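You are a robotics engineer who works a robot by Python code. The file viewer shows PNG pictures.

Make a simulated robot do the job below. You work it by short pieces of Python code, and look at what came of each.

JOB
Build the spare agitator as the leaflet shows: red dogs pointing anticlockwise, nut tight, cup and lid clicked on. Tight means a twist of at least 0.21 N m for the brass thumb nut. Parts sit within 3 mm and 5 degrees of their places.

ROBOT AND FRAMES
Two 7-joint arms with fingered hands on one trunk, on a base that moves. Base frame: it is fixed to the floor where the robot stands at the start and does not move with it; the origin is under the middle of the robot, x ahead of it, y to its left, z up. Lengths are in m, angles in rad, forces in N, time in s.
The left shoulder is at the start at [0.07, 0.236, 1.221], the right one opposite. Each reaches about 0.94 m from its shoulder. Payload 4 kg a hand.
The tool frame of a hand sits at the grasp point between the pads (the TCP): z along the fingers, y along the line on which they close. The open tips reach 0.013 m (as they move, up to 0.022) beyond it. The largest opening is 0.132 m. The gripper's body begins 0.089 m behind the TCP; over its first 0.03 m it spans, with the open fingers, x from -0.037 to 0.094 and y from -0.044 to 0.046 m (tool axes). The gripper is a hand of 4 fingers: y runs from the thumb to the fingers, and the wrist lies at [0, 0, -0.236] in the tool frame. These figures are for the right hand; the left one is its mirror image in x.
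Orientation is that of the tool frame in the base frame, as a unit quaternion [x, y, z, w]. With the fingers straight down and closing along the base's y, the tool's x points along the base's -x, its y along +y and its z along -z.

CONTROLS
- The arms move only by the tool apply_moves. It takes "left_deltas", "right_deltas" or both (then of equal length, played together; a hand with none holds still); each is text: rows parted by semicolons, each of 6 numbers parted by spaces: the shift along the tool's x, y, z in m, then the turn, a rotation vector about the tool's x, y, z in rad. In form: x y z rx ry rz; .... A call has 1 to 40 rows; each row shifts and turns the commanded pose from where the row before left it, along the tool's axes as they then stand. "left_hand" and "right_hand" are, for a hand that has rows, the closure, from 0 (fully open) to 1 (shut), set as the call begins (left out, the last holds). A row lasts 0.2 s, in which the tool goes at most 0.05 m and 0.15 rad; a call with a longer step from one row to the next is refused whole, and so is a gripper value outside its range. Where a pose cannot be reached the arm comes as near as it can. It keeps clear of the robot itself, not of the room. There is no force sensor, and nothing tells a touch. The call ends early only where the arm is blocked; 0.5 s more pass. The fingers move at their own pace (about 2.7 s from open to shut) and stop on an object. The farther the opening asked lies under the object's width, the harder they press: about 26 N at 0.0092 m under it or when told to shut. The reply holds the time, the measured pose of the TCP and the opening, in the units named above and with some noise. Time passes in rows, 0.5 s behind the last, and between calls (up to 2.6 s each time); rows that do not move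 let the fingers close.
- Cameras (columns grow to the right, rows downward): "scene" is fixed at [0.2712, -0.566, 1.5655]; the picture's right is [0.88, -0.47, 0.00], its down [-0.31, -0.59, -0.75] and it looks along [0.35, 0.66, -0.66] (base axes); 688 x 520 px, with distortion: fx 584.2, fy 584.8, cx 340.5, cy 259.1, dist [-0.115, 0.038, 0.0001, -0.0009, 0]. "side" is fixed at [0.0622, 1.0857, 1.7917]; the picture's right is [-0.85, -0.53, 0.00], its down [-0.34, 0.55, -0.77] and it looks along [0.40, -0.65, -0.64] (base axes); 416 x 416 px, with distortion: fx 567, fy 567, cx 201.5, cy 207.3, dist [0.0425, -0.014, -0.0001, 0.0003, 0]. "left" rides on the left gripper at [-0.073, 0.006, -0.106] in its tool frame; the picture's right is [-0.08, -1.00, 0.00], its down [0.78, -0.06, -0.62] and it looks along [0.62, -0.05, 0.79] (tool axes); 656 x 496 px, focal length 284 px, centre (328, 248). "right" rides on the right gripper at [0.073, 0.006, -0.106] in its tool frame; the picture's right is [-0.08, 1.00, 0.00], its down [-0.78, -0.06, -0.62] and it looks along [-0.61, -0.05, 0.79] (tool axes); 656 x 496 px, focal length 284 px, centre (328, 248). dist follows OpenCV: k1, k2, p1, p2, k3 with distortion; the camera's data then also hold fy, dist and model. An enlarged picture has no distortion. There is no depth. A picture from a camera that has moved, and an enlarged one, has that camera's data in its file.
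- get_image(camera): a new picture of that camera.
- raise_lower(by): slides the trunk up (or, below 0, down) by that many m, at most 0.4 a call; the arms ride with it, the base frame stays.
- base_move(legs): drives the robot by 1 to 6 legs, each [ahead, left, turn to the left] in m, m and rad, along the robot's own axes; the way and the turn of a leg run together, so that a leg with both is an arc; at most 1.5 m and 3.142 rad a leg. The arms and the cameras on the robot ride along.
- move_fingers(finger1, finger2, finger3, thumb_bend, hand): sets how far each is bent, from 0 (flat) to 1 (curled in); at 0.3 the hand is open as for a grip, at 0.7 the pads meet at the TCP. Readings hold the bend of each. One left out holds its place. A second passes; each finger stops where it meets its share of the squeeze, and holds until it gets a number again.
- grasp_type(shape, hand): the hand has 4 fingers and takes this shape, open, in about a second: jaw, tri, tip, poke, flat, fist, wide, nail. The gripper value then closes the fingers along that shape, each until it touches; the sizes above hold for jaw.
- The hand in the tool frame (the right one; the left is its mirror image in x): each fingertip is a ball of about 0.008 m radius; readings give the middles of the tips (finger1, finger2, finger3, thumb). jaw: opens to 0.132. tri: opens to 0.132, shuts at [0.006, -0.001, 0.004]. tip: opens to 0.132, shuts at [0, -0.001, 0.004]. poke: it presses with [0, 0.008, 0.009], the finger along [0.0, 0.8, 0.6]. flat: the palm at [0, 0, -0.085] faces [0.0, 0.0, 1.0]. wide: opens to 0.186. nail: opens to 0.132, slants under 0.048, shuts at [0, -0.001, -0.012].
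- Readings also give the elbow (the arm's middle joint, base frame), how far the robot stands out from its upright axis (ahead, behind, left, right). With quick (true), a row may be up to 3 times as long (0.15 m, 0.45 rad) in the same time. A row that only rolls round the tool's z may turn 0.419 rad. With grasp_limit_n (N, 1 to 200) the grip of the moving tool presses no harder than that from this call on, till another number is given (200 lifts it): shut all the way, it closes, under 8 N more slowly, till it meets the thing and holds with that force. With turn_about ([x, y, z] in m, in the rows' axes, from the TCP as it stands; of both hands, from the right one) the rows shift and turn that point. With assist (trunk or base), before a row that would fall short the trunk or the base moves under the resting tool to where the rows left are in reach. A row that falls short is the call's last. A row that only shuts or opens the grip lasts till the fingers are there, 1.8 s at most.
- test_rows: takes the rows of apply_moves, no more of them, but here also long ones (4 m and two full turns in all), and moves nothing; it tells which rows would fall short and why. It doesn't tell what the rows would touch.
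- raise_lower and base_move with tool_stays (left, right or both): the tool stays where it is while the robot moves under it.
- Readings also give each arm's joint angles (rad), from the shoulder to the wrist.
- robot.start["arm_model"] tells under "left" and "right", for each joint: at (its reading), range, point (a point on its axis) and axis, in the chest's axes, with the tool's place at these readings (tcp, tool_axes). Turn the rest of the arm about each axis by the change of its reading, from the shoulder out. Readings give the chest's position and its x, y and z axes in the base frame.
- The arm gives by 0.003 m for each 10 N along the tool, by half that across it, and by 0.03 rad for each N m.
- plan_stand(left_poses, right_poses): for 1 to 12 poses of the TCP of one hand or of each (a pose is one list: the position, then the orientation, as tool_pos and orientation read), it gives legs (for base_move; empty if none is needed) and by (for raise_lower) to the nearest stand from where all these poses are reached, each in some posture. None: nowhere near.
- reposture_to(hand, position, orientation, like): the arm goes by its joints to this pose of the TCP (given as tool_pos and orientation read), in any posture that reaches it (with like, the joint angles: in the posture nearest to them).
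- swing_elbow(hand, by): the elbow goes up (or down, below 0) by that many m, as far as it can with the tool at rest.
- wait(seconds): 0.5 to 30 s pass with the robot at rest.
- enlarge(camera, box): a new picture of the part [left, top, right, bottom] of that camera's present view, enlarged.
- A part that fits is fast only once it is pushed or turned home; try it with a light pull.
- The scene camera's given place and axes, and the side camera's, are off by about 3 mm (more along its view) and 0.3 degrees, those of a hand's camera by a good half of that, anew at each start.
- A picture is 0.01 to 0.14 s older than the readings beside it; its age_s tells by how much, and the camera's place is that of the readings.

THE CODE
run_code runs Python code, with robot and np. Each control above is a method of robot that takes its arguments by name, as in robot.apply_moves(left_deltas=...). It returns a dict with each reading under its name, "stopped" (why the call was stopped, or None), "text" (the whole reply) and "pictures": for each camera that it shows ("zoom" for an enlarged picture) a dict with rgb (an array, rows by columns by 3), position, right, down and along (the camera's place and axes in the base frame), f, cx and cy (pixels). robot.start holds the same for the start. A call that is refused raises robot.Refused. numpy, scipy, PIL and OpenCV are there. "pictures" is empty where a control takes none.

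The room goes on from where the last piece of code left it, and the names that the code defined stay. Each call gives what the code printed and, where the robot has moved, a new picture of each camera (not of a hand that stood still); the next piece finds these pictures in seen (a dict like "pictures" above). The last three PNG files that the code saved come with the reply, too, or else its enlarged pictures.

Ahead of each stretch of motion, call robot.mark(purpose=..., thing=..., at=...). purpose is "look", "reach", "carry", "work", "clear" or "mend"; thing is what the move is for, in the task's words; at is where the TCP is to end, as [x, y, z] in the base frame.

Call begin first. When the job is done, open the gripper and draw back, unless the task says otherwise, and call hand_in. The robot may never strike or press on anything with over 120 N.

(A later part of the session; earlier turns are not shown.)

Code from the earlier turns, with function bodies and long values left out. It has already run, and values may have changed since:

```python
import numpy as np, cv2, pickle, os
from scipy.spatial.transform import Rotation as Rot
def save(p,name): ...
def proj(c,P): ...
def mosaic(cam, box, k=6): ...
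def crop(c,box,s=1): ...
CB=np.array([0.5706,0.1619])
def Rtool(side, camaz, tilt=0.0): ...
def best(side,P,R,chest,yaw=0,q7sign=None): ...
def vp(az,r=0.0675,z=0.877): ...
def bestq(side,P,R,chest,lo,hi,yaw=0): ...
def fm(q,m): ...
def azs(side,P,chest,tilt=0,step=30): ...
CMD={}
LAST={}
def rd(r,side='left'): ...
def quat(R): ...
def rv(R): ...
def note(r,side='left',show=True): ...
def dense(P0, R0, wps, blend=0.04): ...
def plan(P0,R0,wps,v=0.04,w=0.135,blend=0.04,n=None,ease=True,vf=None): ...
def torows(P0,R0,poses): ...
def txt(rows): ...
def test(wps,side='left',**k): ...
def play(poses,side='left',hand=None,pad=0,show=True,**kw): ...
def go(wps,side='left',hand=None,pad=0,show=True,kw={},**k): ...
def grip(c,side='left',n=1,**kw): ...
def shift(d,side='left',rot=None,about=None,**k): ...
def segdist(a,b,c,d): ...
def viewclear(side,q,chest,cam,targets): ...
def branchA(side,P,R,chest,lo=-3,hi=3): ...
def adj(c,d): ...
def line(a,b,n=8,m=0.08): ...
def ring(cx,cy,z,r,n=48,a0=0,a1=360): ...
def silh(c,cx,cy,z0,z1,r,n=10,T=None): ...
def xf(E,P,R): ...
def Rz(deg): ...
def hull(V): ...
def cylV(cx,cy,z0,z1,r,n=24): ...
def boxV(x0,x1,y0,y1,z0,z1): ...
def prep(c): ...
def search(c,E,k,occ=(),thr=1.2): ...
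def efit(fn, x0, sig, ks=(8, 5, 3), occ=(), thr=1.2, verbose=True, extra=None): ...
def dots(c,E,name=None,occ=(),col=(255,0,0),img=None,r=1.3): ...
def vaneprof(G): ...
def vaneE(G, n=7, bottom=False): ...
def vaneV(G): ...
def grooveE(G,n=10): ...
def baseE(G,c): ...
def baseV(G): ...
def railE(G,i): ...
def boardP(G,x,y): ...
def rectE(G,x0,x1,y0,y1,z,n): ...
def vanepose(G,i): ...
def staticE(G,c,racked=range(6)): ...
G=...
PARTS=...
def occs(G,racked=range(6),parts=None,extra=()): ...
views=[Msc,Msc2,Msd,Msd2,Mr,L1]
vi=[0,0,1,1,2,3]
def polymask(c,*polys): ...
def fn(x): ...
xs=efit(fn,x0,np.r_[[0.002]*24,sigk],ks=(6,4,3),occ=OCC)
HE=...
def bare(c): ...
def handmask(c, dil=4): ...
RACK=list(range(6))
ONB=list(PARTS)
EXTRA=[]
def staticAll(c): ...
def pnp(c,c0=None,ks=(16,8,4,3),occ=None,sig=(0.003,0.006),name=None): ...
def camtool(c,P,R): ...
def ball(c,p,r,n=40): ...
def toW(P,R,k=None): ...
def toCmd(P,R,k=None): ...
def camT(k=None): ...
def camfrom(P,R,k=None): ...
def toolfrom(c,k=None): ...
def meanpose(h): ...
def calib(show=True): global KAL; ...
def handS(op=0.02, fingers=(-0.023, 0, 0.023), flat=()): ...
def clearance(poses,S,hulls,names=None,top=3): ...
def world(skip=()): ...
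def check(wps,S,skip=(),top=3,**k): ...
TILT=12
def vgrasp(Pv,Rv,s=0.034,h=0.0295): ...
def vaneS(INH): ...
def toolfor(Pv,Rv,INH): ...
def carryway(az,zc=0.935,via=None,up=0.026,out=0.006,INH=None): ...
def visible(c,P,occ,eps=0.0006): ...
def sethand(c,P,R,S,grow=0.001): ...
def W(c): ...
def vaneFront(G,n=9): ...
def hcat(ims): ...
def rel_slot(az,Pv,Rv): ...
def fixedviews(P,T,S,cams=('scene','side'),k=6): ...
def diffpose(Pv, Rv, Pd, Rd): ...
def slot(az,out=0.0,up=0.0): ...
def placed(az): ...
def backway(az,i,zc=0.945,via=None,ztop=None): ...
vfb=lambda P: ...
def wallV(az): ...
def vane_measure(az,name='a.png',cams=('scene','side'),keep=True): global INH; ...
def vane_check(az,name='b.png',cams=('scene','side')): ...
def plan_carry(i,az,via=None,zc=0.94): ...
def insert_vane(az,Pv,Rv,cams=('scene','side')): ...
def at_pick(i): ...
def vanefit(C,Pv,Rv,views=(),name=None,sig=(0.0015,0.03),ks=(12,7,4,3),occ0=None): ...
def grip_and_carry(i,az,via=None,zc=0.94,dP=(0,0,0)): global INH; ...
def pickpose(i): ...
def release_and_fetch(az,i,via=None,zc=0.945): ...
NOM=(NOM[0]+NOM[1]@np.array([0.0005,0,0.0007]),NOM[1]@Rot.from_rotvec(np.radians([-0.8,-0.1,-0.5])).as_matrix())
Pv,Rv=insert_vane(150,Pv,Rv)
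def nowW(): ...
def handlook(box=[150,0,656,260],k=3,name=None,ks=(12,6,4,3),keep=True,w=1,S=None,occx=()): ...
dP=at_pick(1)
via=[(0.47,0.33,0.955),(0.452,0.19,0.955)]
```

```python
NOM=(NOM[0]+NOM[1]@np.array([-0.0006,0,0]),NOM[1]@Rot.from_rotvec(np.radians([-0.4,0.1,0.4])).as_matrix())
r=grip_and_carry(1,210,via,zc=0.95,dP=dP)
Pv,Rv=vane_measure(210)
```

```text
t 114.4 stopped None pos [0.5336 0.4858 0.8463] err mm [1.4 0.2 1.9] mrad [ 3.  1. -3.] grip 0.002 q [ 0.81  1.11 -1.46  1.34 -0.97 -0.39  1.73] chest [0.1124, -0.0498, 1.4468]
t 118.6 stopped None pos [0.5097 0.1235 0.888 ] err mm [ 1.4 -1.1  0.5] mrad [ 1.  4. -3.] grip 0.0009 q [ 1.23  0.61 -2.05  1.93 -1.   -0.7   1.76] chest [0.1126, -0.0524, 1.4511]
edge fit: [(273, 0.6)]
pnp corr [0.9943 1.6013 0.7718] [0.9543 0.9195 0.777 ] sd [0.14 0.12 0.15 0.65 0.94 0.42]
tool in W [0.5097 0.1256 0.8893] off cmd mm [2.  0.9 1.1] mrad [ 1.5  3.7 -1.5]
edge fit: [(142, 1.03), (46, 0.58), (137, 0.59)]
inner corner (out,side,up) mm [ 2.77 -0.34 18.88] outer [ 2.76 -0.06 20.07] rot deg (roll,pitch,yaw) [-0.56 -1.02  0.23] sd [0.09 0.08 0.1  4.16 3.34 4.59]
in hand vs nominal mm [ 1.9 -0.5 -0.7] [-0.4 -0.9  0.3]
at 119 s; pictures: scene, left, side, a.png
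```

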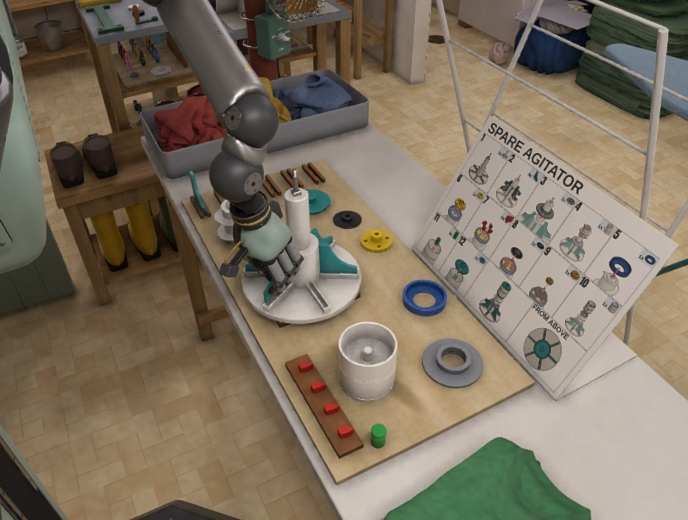

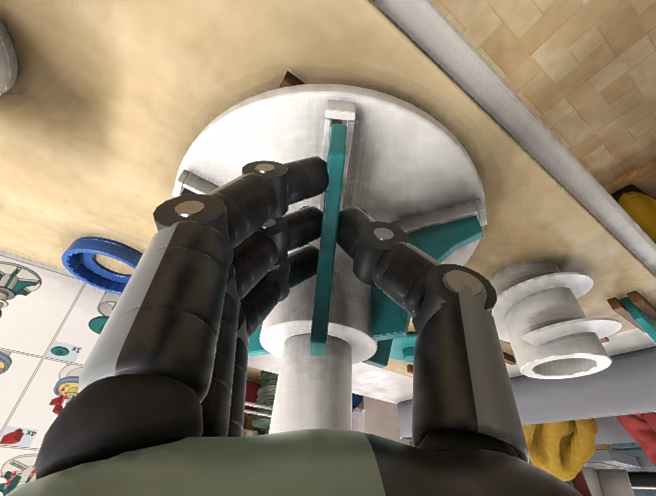

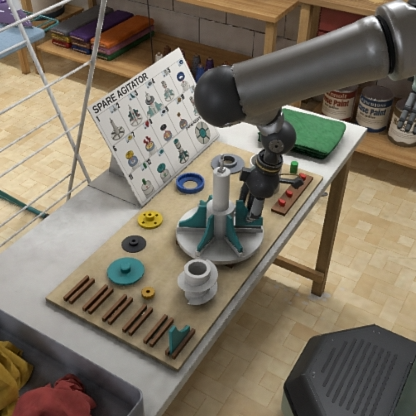

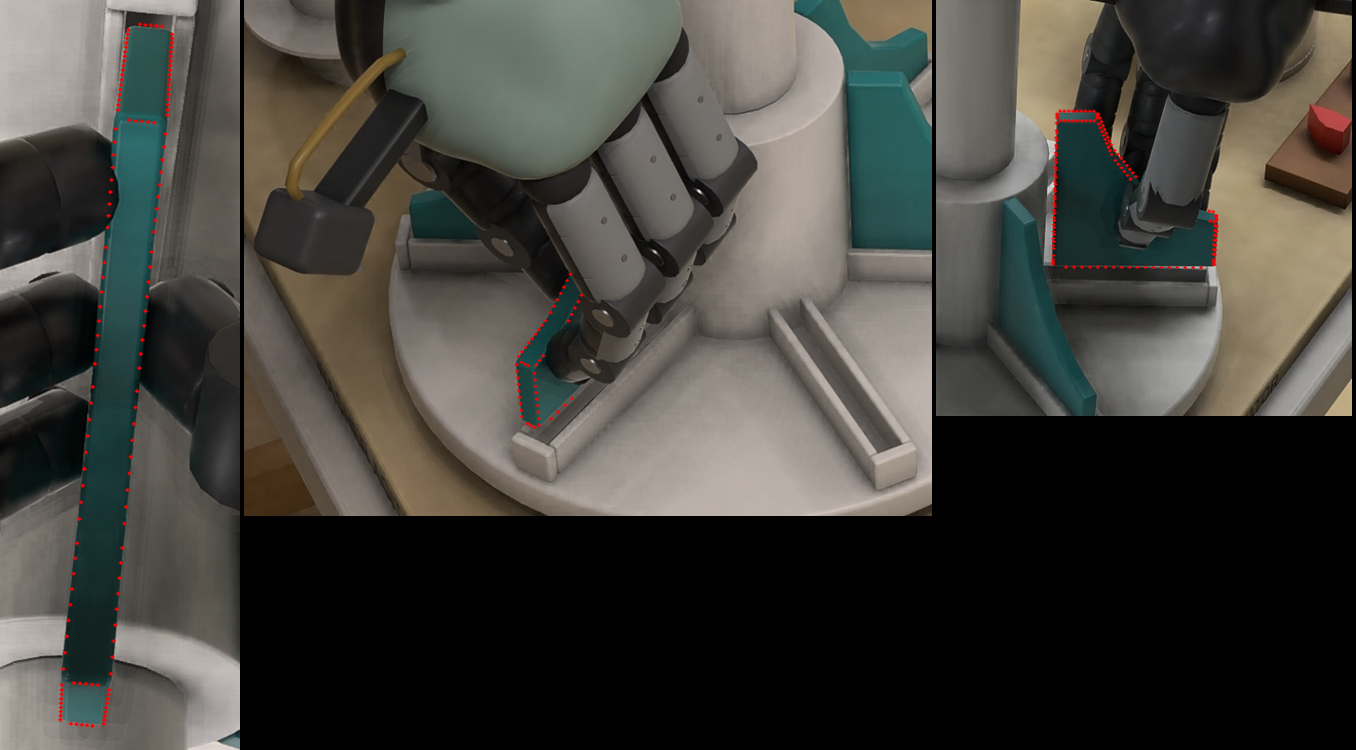

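```python
Pv,Rv=insert_vane(210,Pv,Rv); os.remove('a.png')
```

```text
t 119.3 stopped None pos [0.5107 0.1251 0.8846] err mm [ 0.5 -0.6  1.8] mrad [2. 2. 1.] grip 0.0009 q [ 1.22  0.61 -2.05  1.92 -0.97 -0.73  1.74] chest [0.1125, -0.052, 1.4511]
edge fit: [(260, 0.52)]
pnp corr [1.3589 1.5323 0.7336] [-0.5855  3.3231  2.161 ] sd [0.13 0.11 0.14 0.63 0.92 0.39]
tool in W [0.5109 0.127  0.8853] off cmd mm [1.4 1.1 1.8] mrad [1.1 4.5 3.1]
edge fit: [(140, 0.92), (44, 0.58), (139, 0.55)]
inner corner (out,side,up) mm [ 0.74 -0.44 15.46] outer [ 0.74 -0.25 15.78] rot deg (roll,pitch,yaw) [ 0.13 -0.27  0.17] sd [0.09 0.08 0.09 4.16 3.26 4.58]
in hand vs nominal mm [ 2.2 -0.3 -0.7] [-0.2 -1.1  0.2]
t 120.8 stopped None pos [0.5121 0.1249 0.8687] err mm [ 1.  -0.9  3. ] mrad [-3.  5.  2.] grip 0.0009 q [ 1.19  0.61 -2.06  1.88 -0.92 -0.73  1.69] chest [0.1121, -0.0521, 1.4512]
edge fit: [(165, 0.63)]
pnp corr [0.1946 1.3878 0.76  ] [ 0.0556 -0.6909  0.9359] sd [0.17 0.15 0.19 0.97 1.24 0.57]
tool in W [0.5115 0.1267 0.8696] off cmd mm [1.  0.7 3.2] mrad [-1.8  2.8  2.5]
edge fit: [(126, 1.03), (31, 0.7), (100, 0.63)]
inner corner (out,side,up) mm [ 0.06  0.25 -0.03] outer [0.06 0.21 0.18] rot deg (roll,pitch,yaw) [ 0.03 -0.18 -0.04] sd [0.12 0.13 0.1  6.25 4.09 6.61]
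in hand vs nominal mm [ 1.9 -0.3 -0.5] [-0.5 -1.2  0.1]
at 121 s; pictures: scene, left, side, b.png
```

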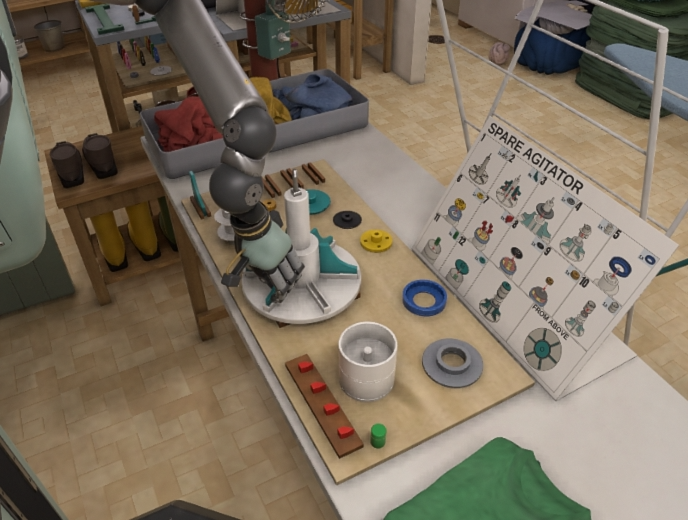

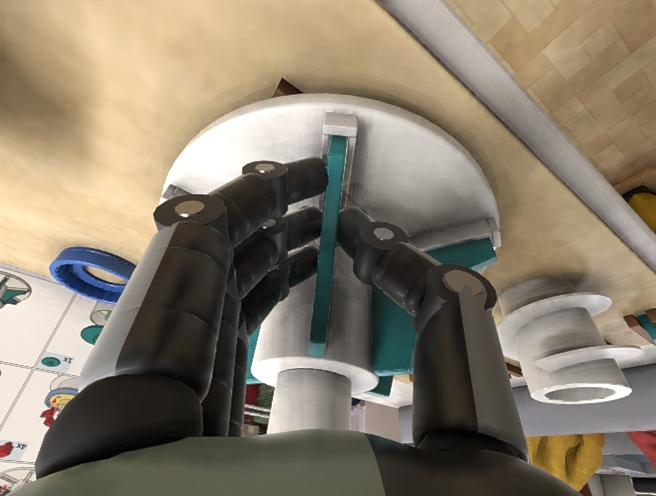

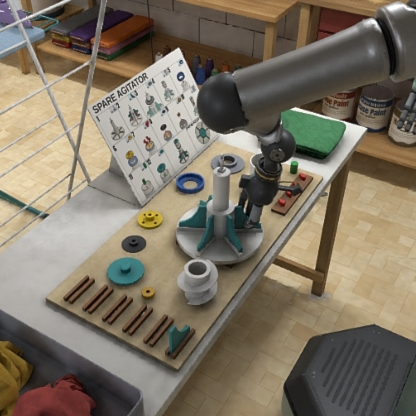

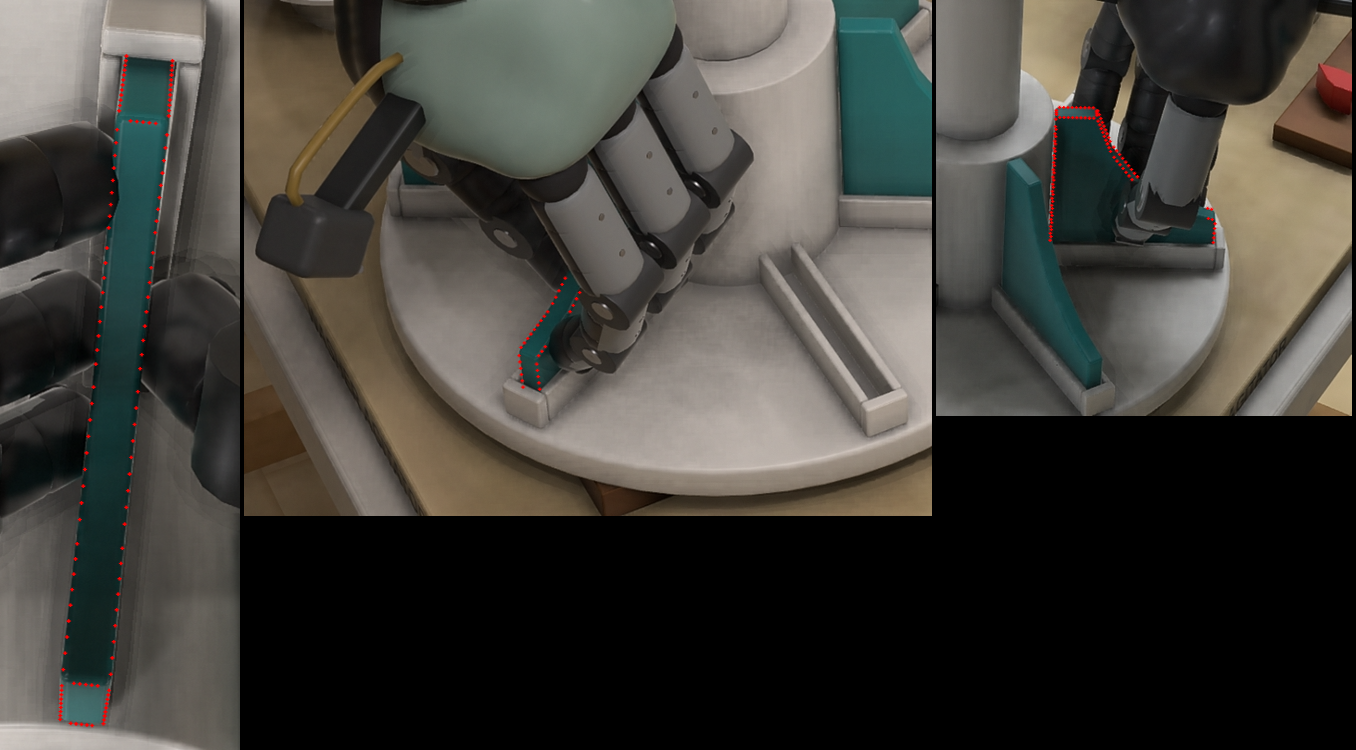

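```python
placed(210); calib(False)
r=release_and_fetch(210,0,via=[(0.46,0.19,0.95),(0.465,0.33,0.95)])
dP=at_pick(0); vane_check(210)
via=[(0.465,0.32,0.95),(0.462,0.17,0.945),(0.505,0.06,0.94)]
wc=plan_carry(0,270,via,zc=0.945)
```

```text
(2.5, 'rail0', 'row', 65, [-0.023, 0.019, 0.005, 0.008])
(6.7, 'set16', 'row', 0, [0.0, -0.021, 0.004, 0.01])
(6.7, 'set17', 'row', 0, [0.0, -0.021, 0.004, 0.01])
(6.7, 'set18', 'row', 0, [0.0, -0.021, 0.004, 0.01])
15 rows; every row is in reach
left fingertips at the last pose, as now bent (base frame): [[0.486, 0.464, 0.837], [0.487, 0.486, 0.842], [0.486, 0.509, 0.846], [0.468, 0.486, 0.844]]
t 126.7 stopped None pos [0.4786 0.4852 0.8476] err mm [ 0.7 -0.4  2.4] mrad [-2.  1. -3.] grip 0.0247 q [ 1.22  1.19 -2.13  1.56 -0.75 -0.31  1.93] chest [0.1114, -0.0499, 1.4466]
edge fit: [(147, 1.26)]
pnp corr [-0.174  -0.0622 -0.6941] [-0.18   -0.0496 -0.352 ] sd [0.27 0.24 0.28 2.2  1.67 1.71]
tool in W [0.4783 0.4855 0.8473] off cmd mm [ 0.4 -0.4  1.2] mrad [-1.7  0.8 -2.6]
to wanted mm [-0.4  0.4 -1.2]
edge fit: [(117, 0.49), (138, 0.45)]
inner corner (out,side,up) mm [-0.32 -0.55  0.04] outer [-0.32  0.03  0.2 ] rot deg (roll,pitch,yaw) [-0.11 -0.13  0.5 ] sd [0.12 0.11 0.13 5.28 3.35 4.73]
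clear
   (0.5, 'hub', 'row', 78, [0.028, -0.003, 0.039, 0.004])
   (2.4, 'groove270', 'row', 78, [0.028, -0.003, 0.039, 0.004])
   (14.2, 'set8', 'row', 78, [0.023, 0.047, -0.044, 0.012])
   (14.5, 'post', 'row', 78, [0.037, -0.0, -0.007, 0.004])
18 rows; left hand would fall short: row 12, 13 (row 12: joint 5, 7 at its end (1 is at the shoulder); short by 0.02 m and 0.0 rad; another posture of the arm reaches the last pose; with assist the robot looks for a place from which the rows are in reach)
left fingertips at the last pose, as now bent (base frame): [[0.594, 0.067, 0.879], [0.593, 0.089, 0.884], [0.594, 0.112, 0.889], [0.551, 0.089, 0.883]]
at 127 s; pictures: scene, left, side, b.png
```

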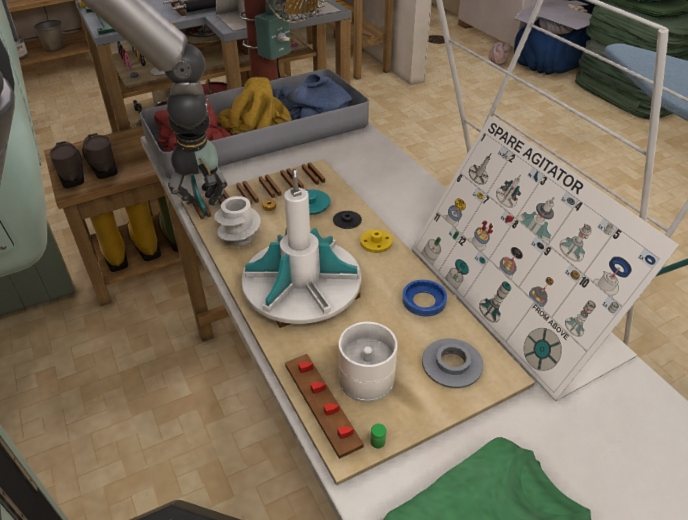

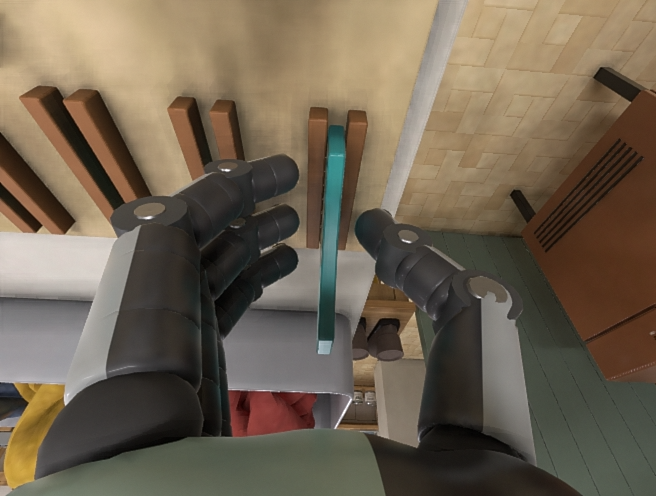

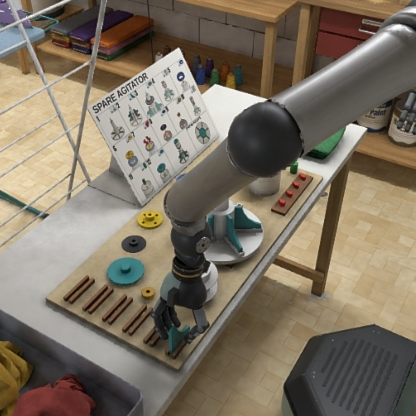

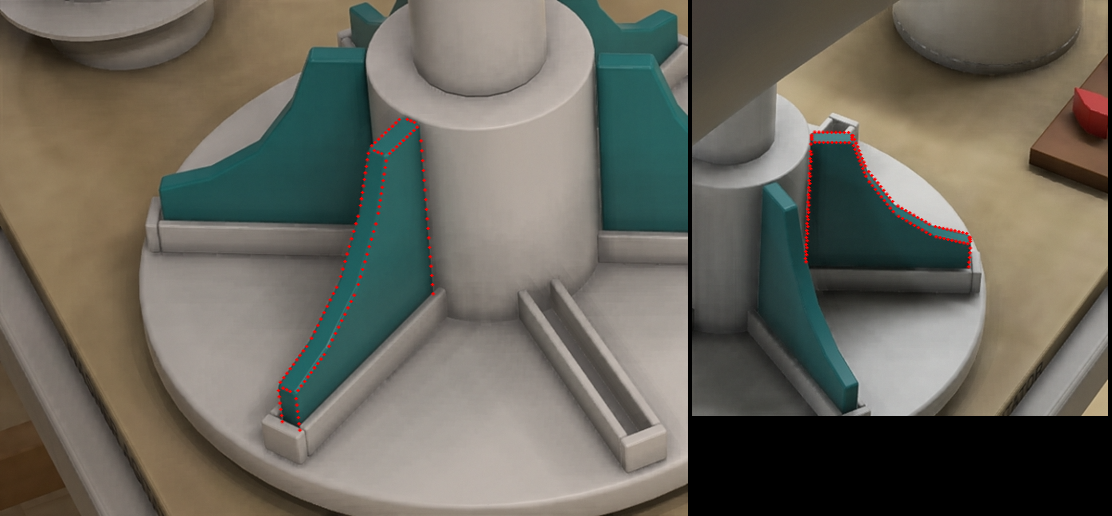

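```python
P0,R0=CMD['left']; Ph,Rh=toCmd(*toolfor(*slot(270,0.003,0.0185),NOM))
def wc270(P0,R0): return [(np.r_[P0[:2],0.945],R0,0.02),(np.array([0.468,0.32,0.95]),Rtool('left',255,TILT),0.08),(np.array([0.465,0.17,0.945]),Rtool('left',238,TILT),0.08),(np.array([0.505,0.07,0.94]),Rtool('left',242,TILT),0.05),(np.r_[Ph[0]-0.005,Ph[1]-0.018,0.925],Rtool('left',265,TILT),0.02),(Ph,Rh)]
wc=wc270(P0,R0)
p=check(wc,np.vstack([handS(0.005),vaneS(NOM)]),skip=('table','rail0'),top=5); r=test(wc+[(Ph+[0,0.003,-0.02],Rh)])
save(np.zeros((8,8,3)),'a.png')
```

```text
clear
   (0.5, 'hub', 'row', 75, [0.028, -0.003, 0.039, 0.004])
   (2.4, 'groove270', 'row', 75, [0.028, -0.003, 0.039, 0.004])
   (9.6, 'set16', 'row', 62, [0.028, -0.003, 0.039, 0.004])
   (11.0, 'set17', 'row', 62, [0.028, -0.003, 0.039, 0.004])
   (14.2, 'set8', 'row', 75, [0.023, 0.047, -0.044, 0.012])
19 rows; every row is in reach
left fingertips at the last pose, as now bent (base frame): [[0.594, 0.07, 0.859], [0.593, 0.092, 0.864], [0.594, 0.115, 0.869], [0.551, 0.092, 0.863]]
at 127 s; pictures: scene, side, a.png
```

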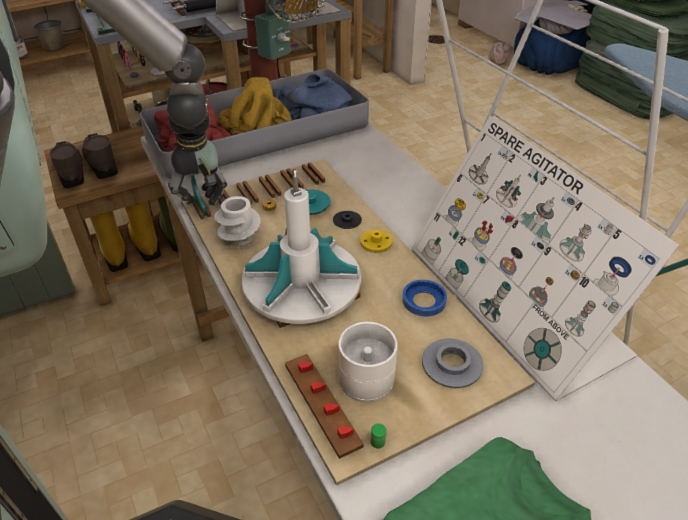

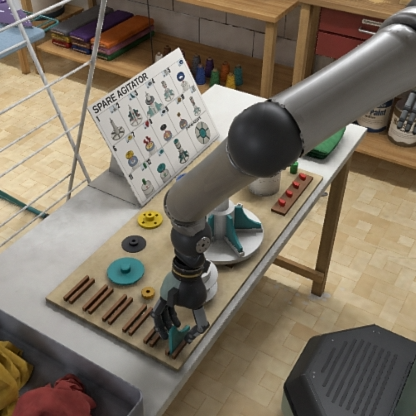

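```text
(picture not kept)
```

```python
P,R=CMD['left']; play([(P+dP,R)],hand=1.0,pad=3,grasp_limit_n=18); assert 0.0005<LAST['left_grip_width']<0.006
INH=NOM
robot.mark(purpose='carry',thing='last vane to its groove',at=toCmd(*toolfor(*slot(270),NOM))[0].tolist())
r=go(wc270(*CMD['left']),vf=lambda P:(0.04 if P[1]>0.15 else 0.025) if P[2]>0.91 else 0.016)
Pv,Rv=vane_measure(270)
```

```text
t 128.1 stopped None pos [0.4785 0.4845 0.8465] err mm [ 1.  -1.1  2.5] mrad [-2.  1. -3.] grip 0.0011 q [ 1.21  1.19 -2.13  1.55 -0.75 -0.31  1.93] chest [0.1114, -0.05, 1.4466]
t 133.9 stopped None pos [0.5731 0.0885 0.8885] err mm [ 1.2 -0.2  1.1] mrad [-1.  6. -0.] grip 0.0011 q [ 1.29  0.3  -2.    1.53 -1.23 -0.36  2.85] chest [0.1131, -0.0524, 1.4456]
edge fit: [(295, 0.61)]
pnp corr [-0.1206  1.8337  0.3034] [-1.1278  0.5865  0.8487] sd [0.14 0.1  0.14 0.68 0.73 0.55]
tool in W [0.5721 0.0904 0.8892] off cmd mm [0.7 1.6 1.1] mrad [-1.5  4.9  0.6]
edge fit: [(137, 0.86), (76, 0.68), (38, 0.71)]
inner corner (out,side,up) mm [ 1.95 -0.09 19.28] outer [ 1.95 -0.27 19.71] rot deg (roll,pitch,yaw) [-1.07 -0.37 -0.15] sd [0.15 0.07 0.11 3.54 5.47 4.  ]
in hand vs nominal mm [ 0.5 -0.6 -0.3] [-0.8 -0.3 -0.2]
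at 134 s; pictures: scene, left, side, a.png
```

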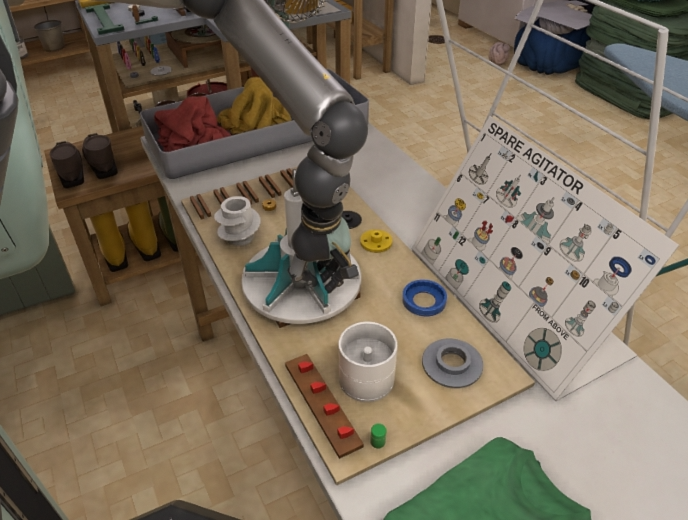

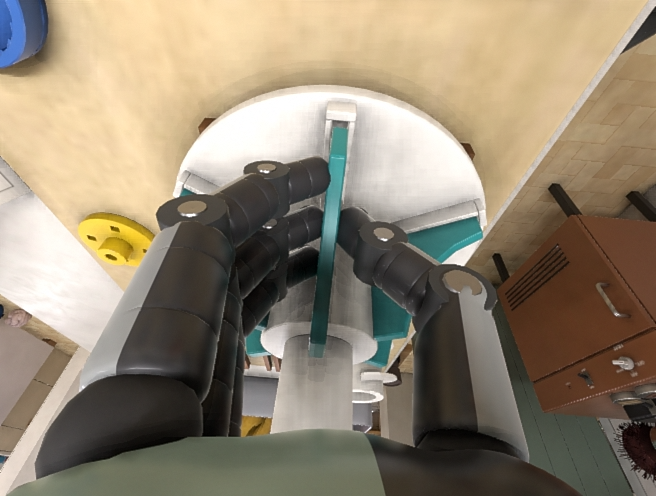

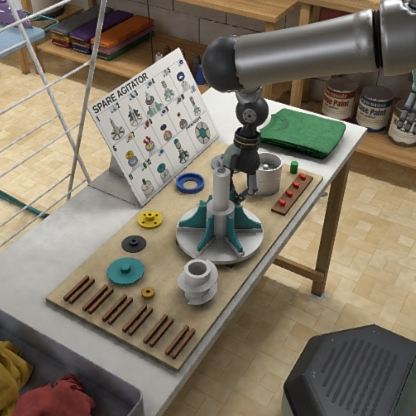

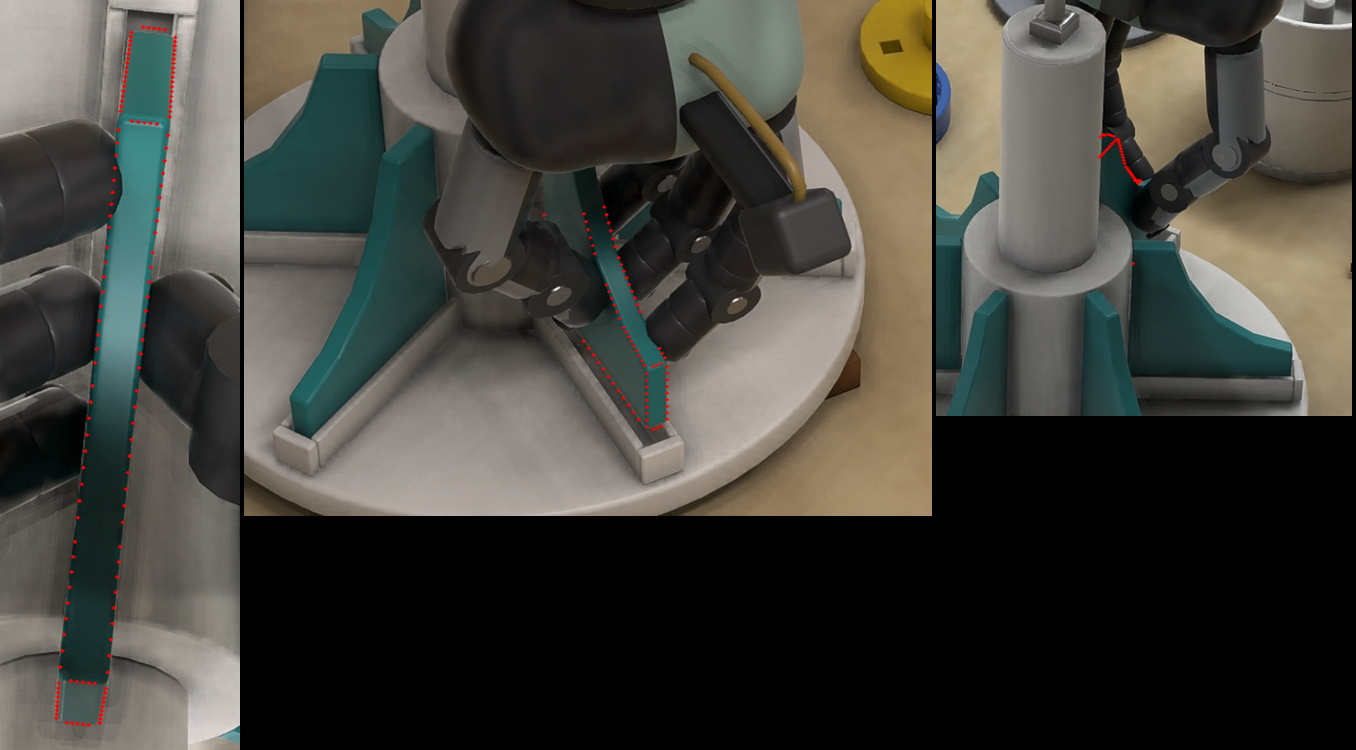

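```python
Pv,Rv=insert_vane(270,Pv,Rv); os.remove('a.png')
```

```text
t 134.6 stopped None pos [0.5731 0.0901 0.8846] err mm [ 1.6 -0.3  1.9] mrad [ 2.  5. -5.] grip 0.0011 q [ 1.29  0.3  -2.01  1.54 -1.23 -0.38  2.86] chest [0.1131, -0.0525, 1.4456]
edge fit: [(266, 0.58)]
pnp corr [-0.3023  1.4883  0.525 ] [-1.1425  2.3962  0.9977] sd [0.14 0.1  0.14 0.73 0.72 0.6 ]
tool in W [0.5717 0.0917 0.8854] off cmd mm [0.7 1.1 1.9] mrad [ 0.1  6.  -2.4]
edge fit: [(137, 0.86), (74, 0.67), (39, 0.78)]
inner corner (out,side,up) mm [ 0.5   0.82 15.62] outer [ 0.49  0.   15.71] rot deg (roll,pitch,yaw) [ 0.42 -0.08 -0.7 ] sd [0.15 0.07 0.11 3.54 5.26 3.95]
in hand vs nominal mm [ 0.6  0.1 -0.3] [-0.3 -0.5 -0.7]
t 136.2 stopped None pos [0.5721 0.0902 0.8684] err mm [ 0.9 -0.9  2.8] mrad [ 1.  3. -3.] grip 0.0011 q [ 1.26  0.29 -2.02  1.49 -1.2  -0.39  2.83] chest [0.1106, -0.0523, 1.4459]
edge fit: [(135, 0.67)]
pnp corr [0.4978 0.8084 0.6606] [2.8502 0.8173 0.5654] sd [0.26 0.2  0.27 1.83 1.03 1.46]
tool in W [0.5718 0.0916 0.8695] off cmd mm [1.1 0.3 3.2] mrad [ 3.3  2.7 -1.8]
edge fit: [(121, 0.93), (50, 0.62), (38, 0.26)]
inner corner (out,side,up) mm [ 0.57  0.17 -0.32] outer [ 0.57 -0.14  0.3 ] rot deg (roll,pitch,yaw) [-0.31 -0.53 -0.27] sd [0.17 0.12 0.13 5.9  5.25 6.05]
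in hand vs nominal mm [ 0.7 -0.3 -0.5] [-1.  -1.1 -0.7]
at 136 s; pictures: scene, left, side, b.png
```

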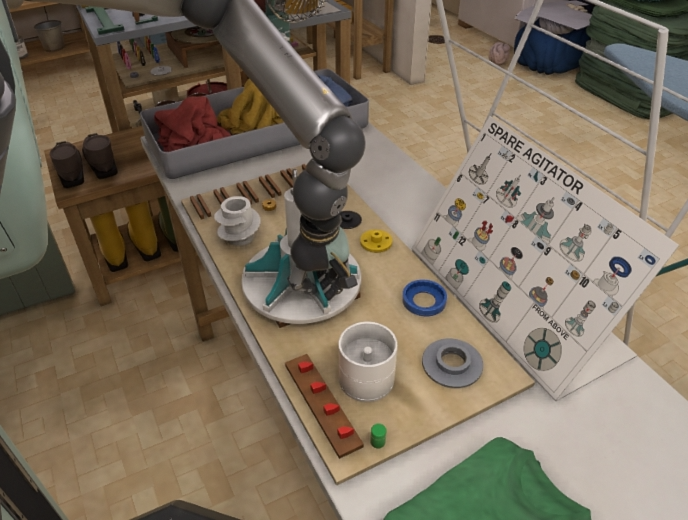

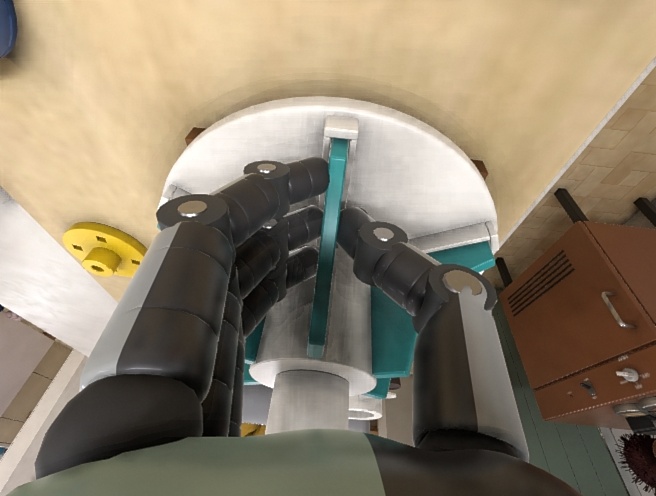

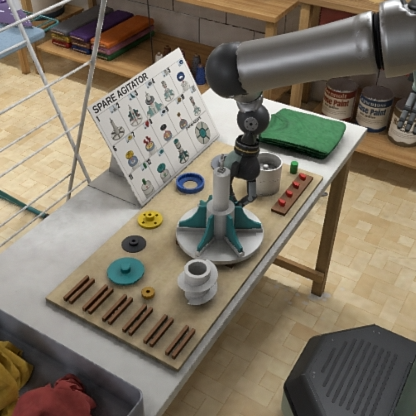

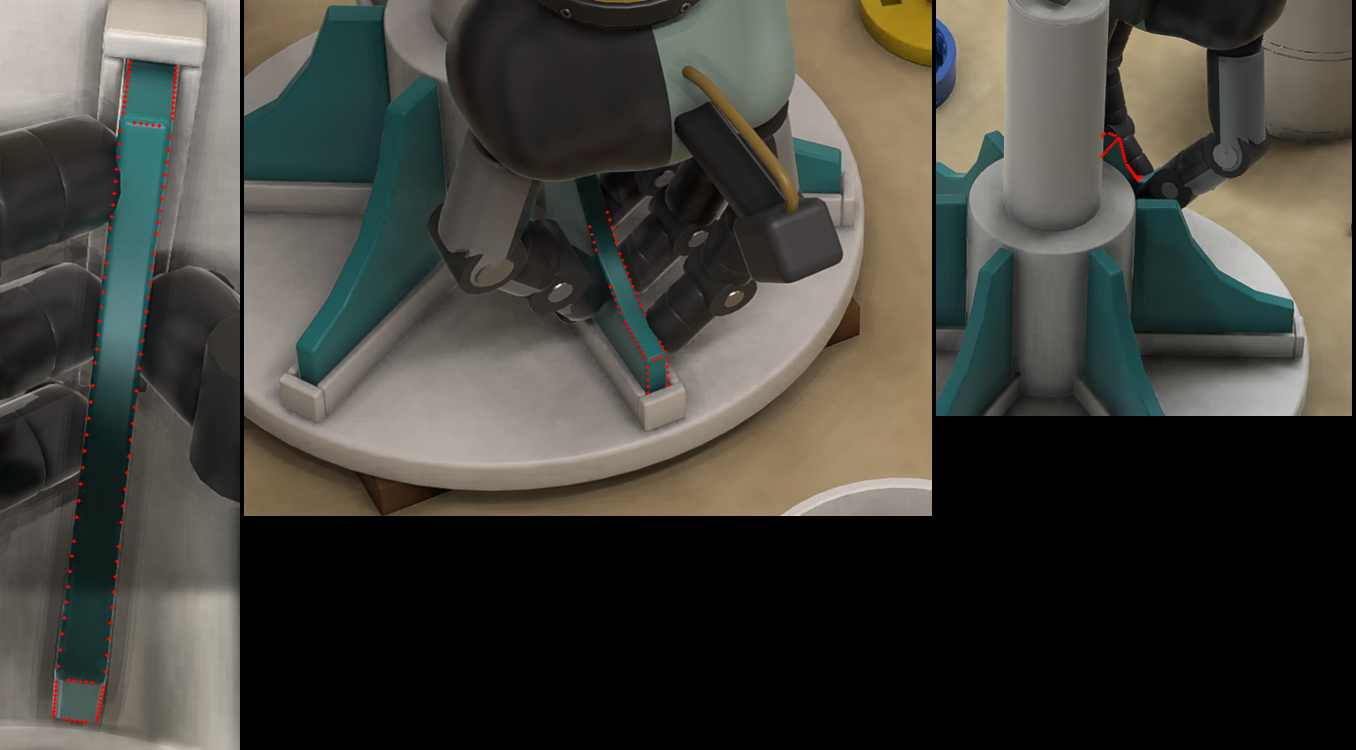

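```python
placed(270); calib(False)
VW=[adj(c,xs[6*i:6*i+6]) for c,i in zip(views,vi)]
RP=dict(
 grey=dict(c=(0.7085,-0.122),rings=[(0.0053,0.0503),(0.0194,0.0277),(0.0194,0.0207),(0.001,0.0503)],cyl=[(0.0005,0.0053,0.0503),(0.0053,0.0194,0.0277)],hole=0.0207),
 auger=dict(c=(0.5188,0.351),rings=[(0.084,0.0286),(0.084,0.0205),(0.0005,0.0286)],cyl=[(0.0,0.084,0.0286)],hole=0.0205),
 blue=dict(c=(0.7485,0.02),rings=[(0.0163,0.0403),(0.0059,0.0205),(0.0005,0.0403),(0.0163,0.036)],cyl=[(0.0,0.0163,0.0403)],hole=0.036),
 yellow=dict(c=(0.7555,0.2035),rings=[(0.0099,0.0324),(0.0237,0.0116),(0.0237,0.0047),(0.0005,0.0324)],cyl=[(0,0.0099,0.0324),(0.0099,0.0237,0.0116)],hole=0),
 black=dict(c=(0.7389,0.296),rings=[(0.0035,0.0306),(0.013,0.012),(0.013,0.0047)],cyl=[(0,0.0035,0.0306),(0.0035,0.013,0.012)],hole=0),
 nut=dict(c=(0.6107,0.4138),rings=[(0.015,0.0148),(0.015,0.0045)],cyl=[(0,0.015,0.0148)],hole=0),
 cup=dict(c=(0.5693,-0.0826),rings=[(0.089,0.0437),(0.089,0.040),(0.0757,0.005),(0.0005,0.0437)],cyl=[(0,0.089,0.0437)],hole=0.04),
 green=dict(c=(0.5275,-0.189),rings=[(0.033,0.011),(0.0005,0.011)],cyl=[(0,0.033,0.011)],hole=0),
 lid=dict(c=(0.6963,0.3842),rings=[(0.0106,0.0433),(0.0235,0.0108)],cyl=[(0.005,0.0106,0.0433),(0.0106,0.0235,0.011)],hole=0))
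def tubeV(z0,z1,ro,ri,n=16):
    if ri<=0: return [cylV(0,0,z0,z1,ro,32)]
    a=np.linspace(0,2*np.pi,n+1); out=[]
    for i in range(n):
        out.append(np.array([[r*np.cos(t),r*np.sin(t),z] for r,ts in((ro,(a[i],(a[i]+a[i+1])/2,a[i+1])),(ri/np.cos(np.pi/n),(a[i],a[i+1]))) for t in ts for z in(z0,z1)]))
    return out
def partV(k):
    p=RP[k]; V=[]
    for z0,z1,r in p['cyl']: V+=tubeV(z0,z1,r,p['hole'])
    if k=='blue': V+=tubeV(0,0.0055,0.037,0.0205)
    return V
ims=[]
for k,p in RP.items():
    oc=occs(G,range(6),[n for n in PARTS if n!=k and not(k=='auger' and n=='aug2')])+[hull(v+[*p['c'],0.813]) for v in partV(k)]
    if k=='auger': oc.append(hull(cylV(*p['c'],0.823,0.88,0.04)))
    x0=np.r_[p['c'],np.ravel(p['rings'])]
    def fn(x): 
        E=np.vstack([ring(x[0],x[1],0.813+x[2+2*j],x[3+2*j],60 if x0[3+2*j]>0.015 else 30) for j in range(len(p['rings']))]); return [(c,E) for c in VW]
    x=efit(fn,x0,0.0008,(6,4,3),oc,verbose=False)
    p['c']=tuple(x[:2]); p['rings']=[tuple(v) for v in x[2:].reshape(-1,2)]
    print(k,x[:2],x[2:].reshape(-1,2).round(4).tolist(),[len(r) for r in efit.res])
    for c in (VW[0],VW[2] if k!='grey' else VW[3]):
        u=proj(c,[*x[:2],0.813+x0[2]/2])[0]; h=max(70,0.06*c['f']/np.linalg.norm(np.r_[x[:2],0.82]-c['position'])*max(x0[3]/0.05,x0[2]/0.075)*1.0)
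        cc=crop(c,[u[0]-h,u[1]-h,u[0]+h,u[1]+h],160/h); ims.append(cv2.resize(dots(cc,fn(x)[0][1],None,oc,r=0.9),(320,320)))
save(np.vstack([np.hstack(ims[i:i+6]) for i in (0,6,12)]),'a.png')
```

```text
grey [ 0.7081 -0.1221] [[0.0066, 0.0497], [0.0186, 0.0278], [0.0187, 0.0205], [0.0016, 0.0496]] [208, 0, 0, 141, 180, 0]
auger [0.519  0.3507] [[0.0824, 0.0285], [0.0823, 0.0205], [0.0011, 0.0281]] [17, 88, 113, 113, 60, 118]
blue [0.7482 0.0204] [[0.0166, 0.0397], [0.0046, 0.0204], [0.0016, 0.0396], [0.0168, 0.0349]] [195, 0, 190, 204, 204, 0]
yellow [0.7553 0.204 ] [[0.0089, 0.0323], [0.023, 0.0112], [0.023, 0.0044], [0.001, 0.0321]] [126, 0, 126, 0, 113, 0]
black [0.7389 0.2965] [[0.0032, 0.0309], [0.0126, 0.012], [0.0125, 0.0046]] [108, 0, 106, 0, 0, 0]
nut [0.6106 0.4143] [[0.0145, 0.0147], [0.0144, 0.0044]] [60, 60, 60, 0, 3, 10]
cup [ 0.569  -0.0824] [[0.0885, 0.0436], [0.0884, 0.0403], [0.0752, 0.005], [0.0016, 0.0436]] [181, 0, 36, 181, 178, 181]
green [ 0.5275 -0.1888] [[0.0331, 0.0108], [0.0015, 0.0108]] [48, 0, 47, 47, 47, 37]
lid [0.6964 0.3842] [[0.0102, 0.0428], [0.0244, 0.0102]] [47, 0, 82, 0, 0, 0]
at 136 s; pictures: a.png
```

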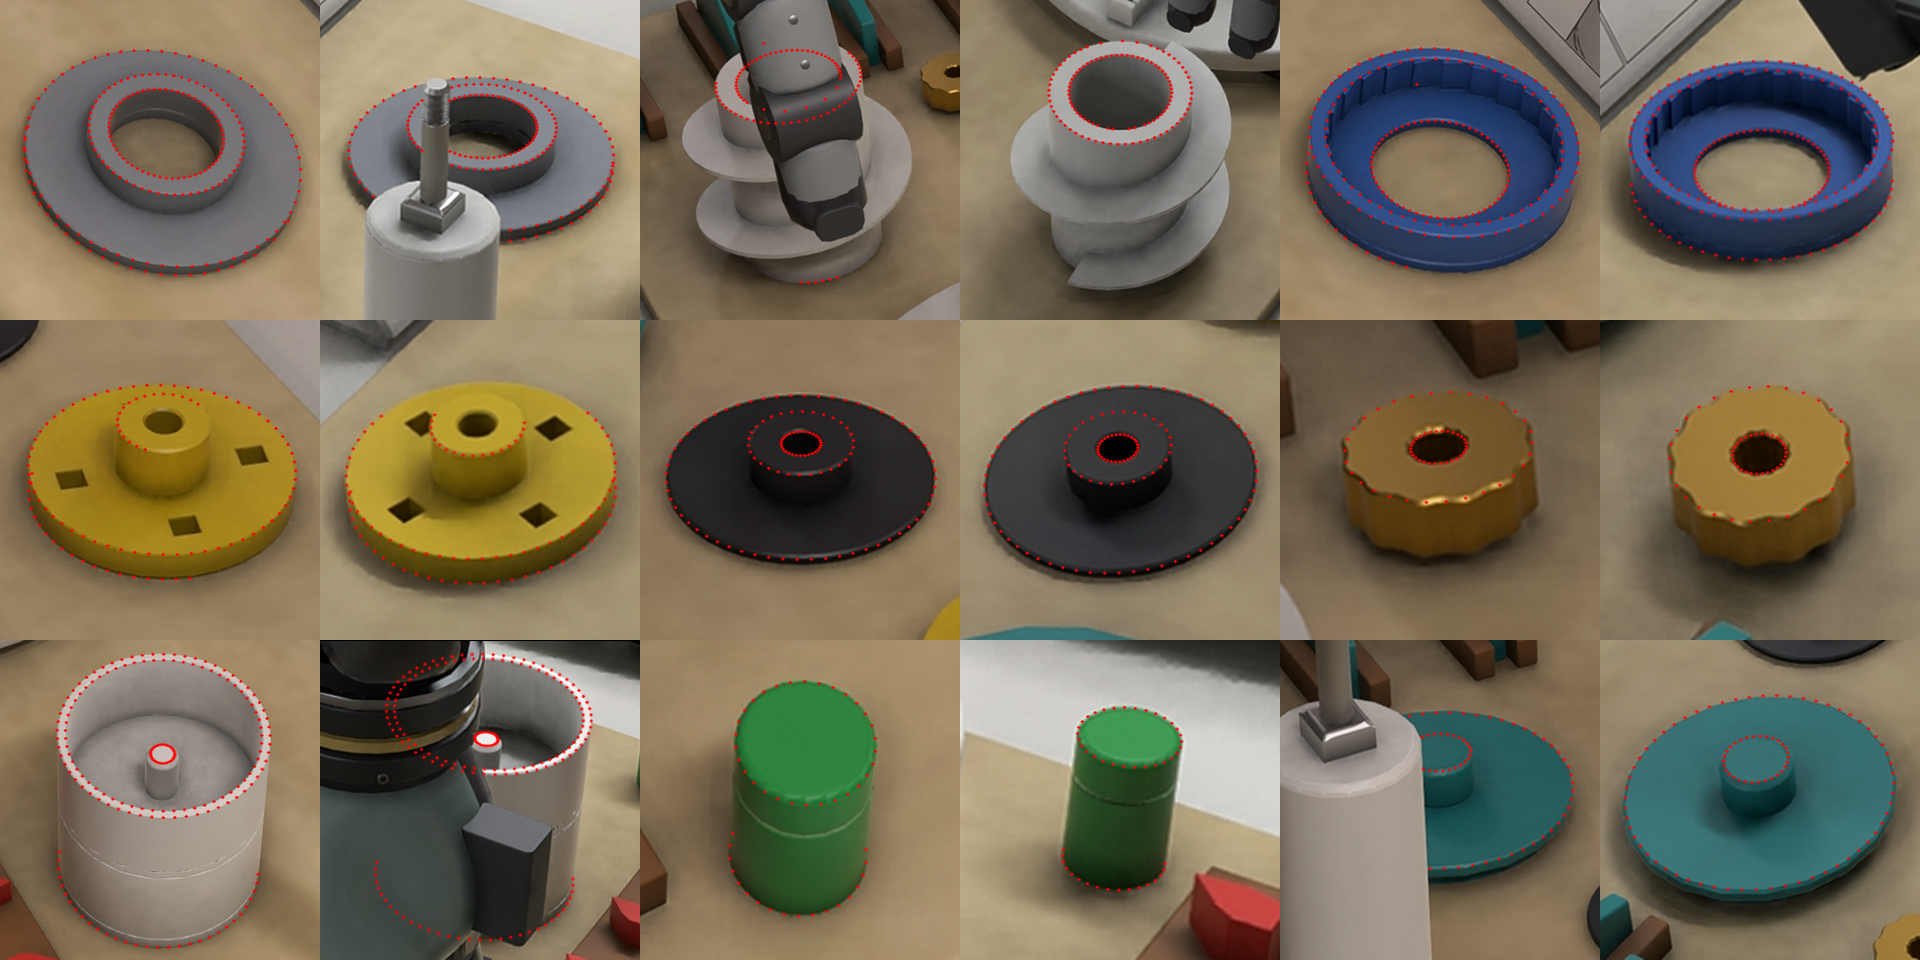

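```python
ZB=0.8138
RP['grey'].update(rings=[(0.0058,0.0497),(0.0179,0.0278),(0.0179,0.0205),(0.0008,0.0497)],cyl=[(0,0.006,0.0499),(0.006,0.018,0.0279)],hole=0.0205)
RP['auger'].update(rings=[(0.0816,0.0285),(0.0816,0.0205),(0.0004,0.0283)],cyl=[(0,0.082,0.0286)],hole=0.0205)
RP['blue'].update(rings=[(0.0158,0.0397),(0.0038,0.0204),(0.0008,0.0397),(0.016,0.0349)],cyl=[(0,0.016,0.0399)],hole=0.035)
RP['yellow'].update(rings=[(0.0081,0.0323),(0.0222,0.0112),(0.0222,0.0044),(0.0002,0.0322)],cyl=[(0,0.008,0.0324),(0.008,0.022,0.0114)])
RP['black'].update(rings=[(0.0024,0.0309),(0.0118,0.012),(0.0117,0.0046)],cyl=[(0,0.0025,0.031),(0.0025,0.012,0.012)])
RP['nut'].update(rings=[(0.0137,0.0147),(0.0136,0.0044),(0.0004,0.0147)],cyl=[(0,0.014,0.0148)])
RP['cup'].update(rings=[(0.0877,0.0436),(0.0876,0.0403),(0.0744,0.005),(0.0008,0.0436)],cyl=[(0,0.088,0.0437)],hole=0.0403)
RP['green'].update(rings=[(0.0323,0.0108),(0.0007,0.0108)],cyl=[(0,0.0325,0.011)])
RP['lid'].update(rings=[(0.0094,0.0428),(0.0236,0.0102)],cyl=[(0.005,0.0095,0.0432),(0.0095,0.024,0.011)])
chest=np.array([0.112,-0.051,1.447])
for az in (100,115,130):
  for tilt in (35,):
    print(az,[fm(*branchA('left',P,Rtool('left',az,tilt),chest)) for P in ([0.708,-0.122,0.833],[0.708,-0.122,0.95],[0.65,0.02,1.1],[*CB,1.11],[*CB,1.03],[*CB,0.935])])
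Rc=Rtool('left',115,35)
S=handS(0.055,fingers=(0,),flat=(-0.023,0.023))
def ballgrasp(c,zball,R): return np.r_[c,zball]-0.005*R[:,2]
print(*clearance([(ballgrasp(CB,0.9155+0.0155,Rc),Rc)],S,*world(),4),sep='\n')
print(*clearance([(ballgrasp(CB,z,Rc),Rc) for z in np.arange(0.94,1.1,0.005)],S,*world(),3),sep='\n')
print(*clearance([(ballgrasp(RP['grey']['c'],ZB+0.0155,Rc),Rc)],handS(0.075,fingers=(0,),flat=(-0.023,0.023)),*world(),4),sep='\n')
P0,R0=CMD['left']
wg=[(P0+[0,-0.025,0.085],Rtool('left',262,TILT),0.03),(np.array([0.63,0.0,0.98]),Rtool('left',190,22),0.06),(ballgrasp(RP['grey']['c'],0.925,Rc),Rc)]
p=check(wg,handS(0.024),top=4,vf=vfb); r=test(wg+[(ballgrasp(RP['grey']['c'],0.829,Rc),Rc)])
save(np.zeros((8,8,3)),'a.png')
```

```text
100 ['0.45(-0.7)', '0.67(-0.6)', '0.70(-0.3)', '0.47(-0.6)', '0.59(-0.8)', '0.79(-0.9)']
115 ['0.56(-0.6)', '0.72(-0.4)', '0.59(-0.1)', '0.36(-0.4)', '0.48(-0.6)', '0.69(-0.8)']
130 ['0.59(-0.5)', '0.73(-0.2)', '0.50(+0.1)', '0.24(-0.1)', '0.39(-0.4)', '0.60(-0.8)']
(6.6, 'post', 'row', 0, [0.0, 0.035, 0.005, 0.008])
(6.7, 'hub', 'row', 0, [0.0, -0.037, 0.004, 0.01])
(7.2, 'set0', 'row', 0, [0.0, -0.037, 0.004, 0.01])
(7.7, 'set16', 'row', 0, [0.0, 0.035, 0.005, 0.008])
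(6.6, 'post', 'row', 0, [0.0, 0.035, 0.005, 0.008])
(15.7, 'hub', 'row', 0, [0.0, -0.037, 0.004, 0.01])
(16.2, 'set0', 'row', 0, [0.0, -0.037, 0.004, 0.01])
(2.0, 'grey', 'row', 0, [0.0, -0.047, 0.004, 0.01])
(3.6, 'cup', 'row', 0, [-0.023, 0.076, -0.044, 0.011])
(7.3, 'table', 'row', 0, [0.0, -0.047, 0.004, 0.01])
(37.6, 'blue', 'row', 0, [0.0, -0.049, -0.056, 0.013])
clear
   (7.3, 'groove270', 'row', 0, [-0.023, 0.019, 0.005, 0.008])
   (7.6, 'set20', 'row', 0, [0.0, -0.021, 0.004, 0.01])
   (7.6, 'set21', 'row', 0, [0.0, -0.021, 0.004, 0.01])
   (7.6, 'set22', 'row', 0, [0.0, -0.021, 0.004, 0.01])
25 rows; every row is in reach
left fingertips at the last pose, as now bent (base frame): [[0.695, -0.109, 0.815], [0.702, -0.126, 0.828], [0.709, -0.143, 0.842], [0.718, -0.117, 0.831]]
at 136 s; pictures: scene, side, a.png
```

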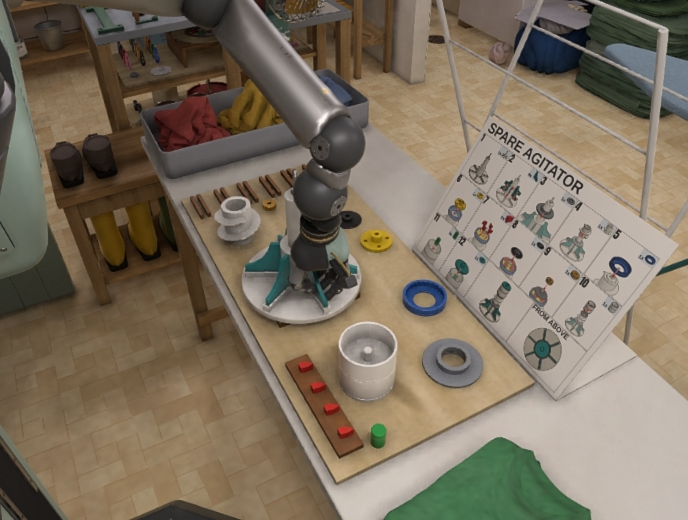

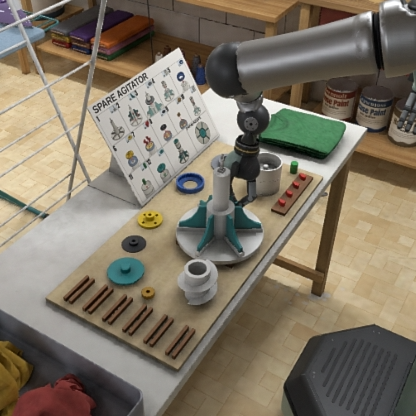

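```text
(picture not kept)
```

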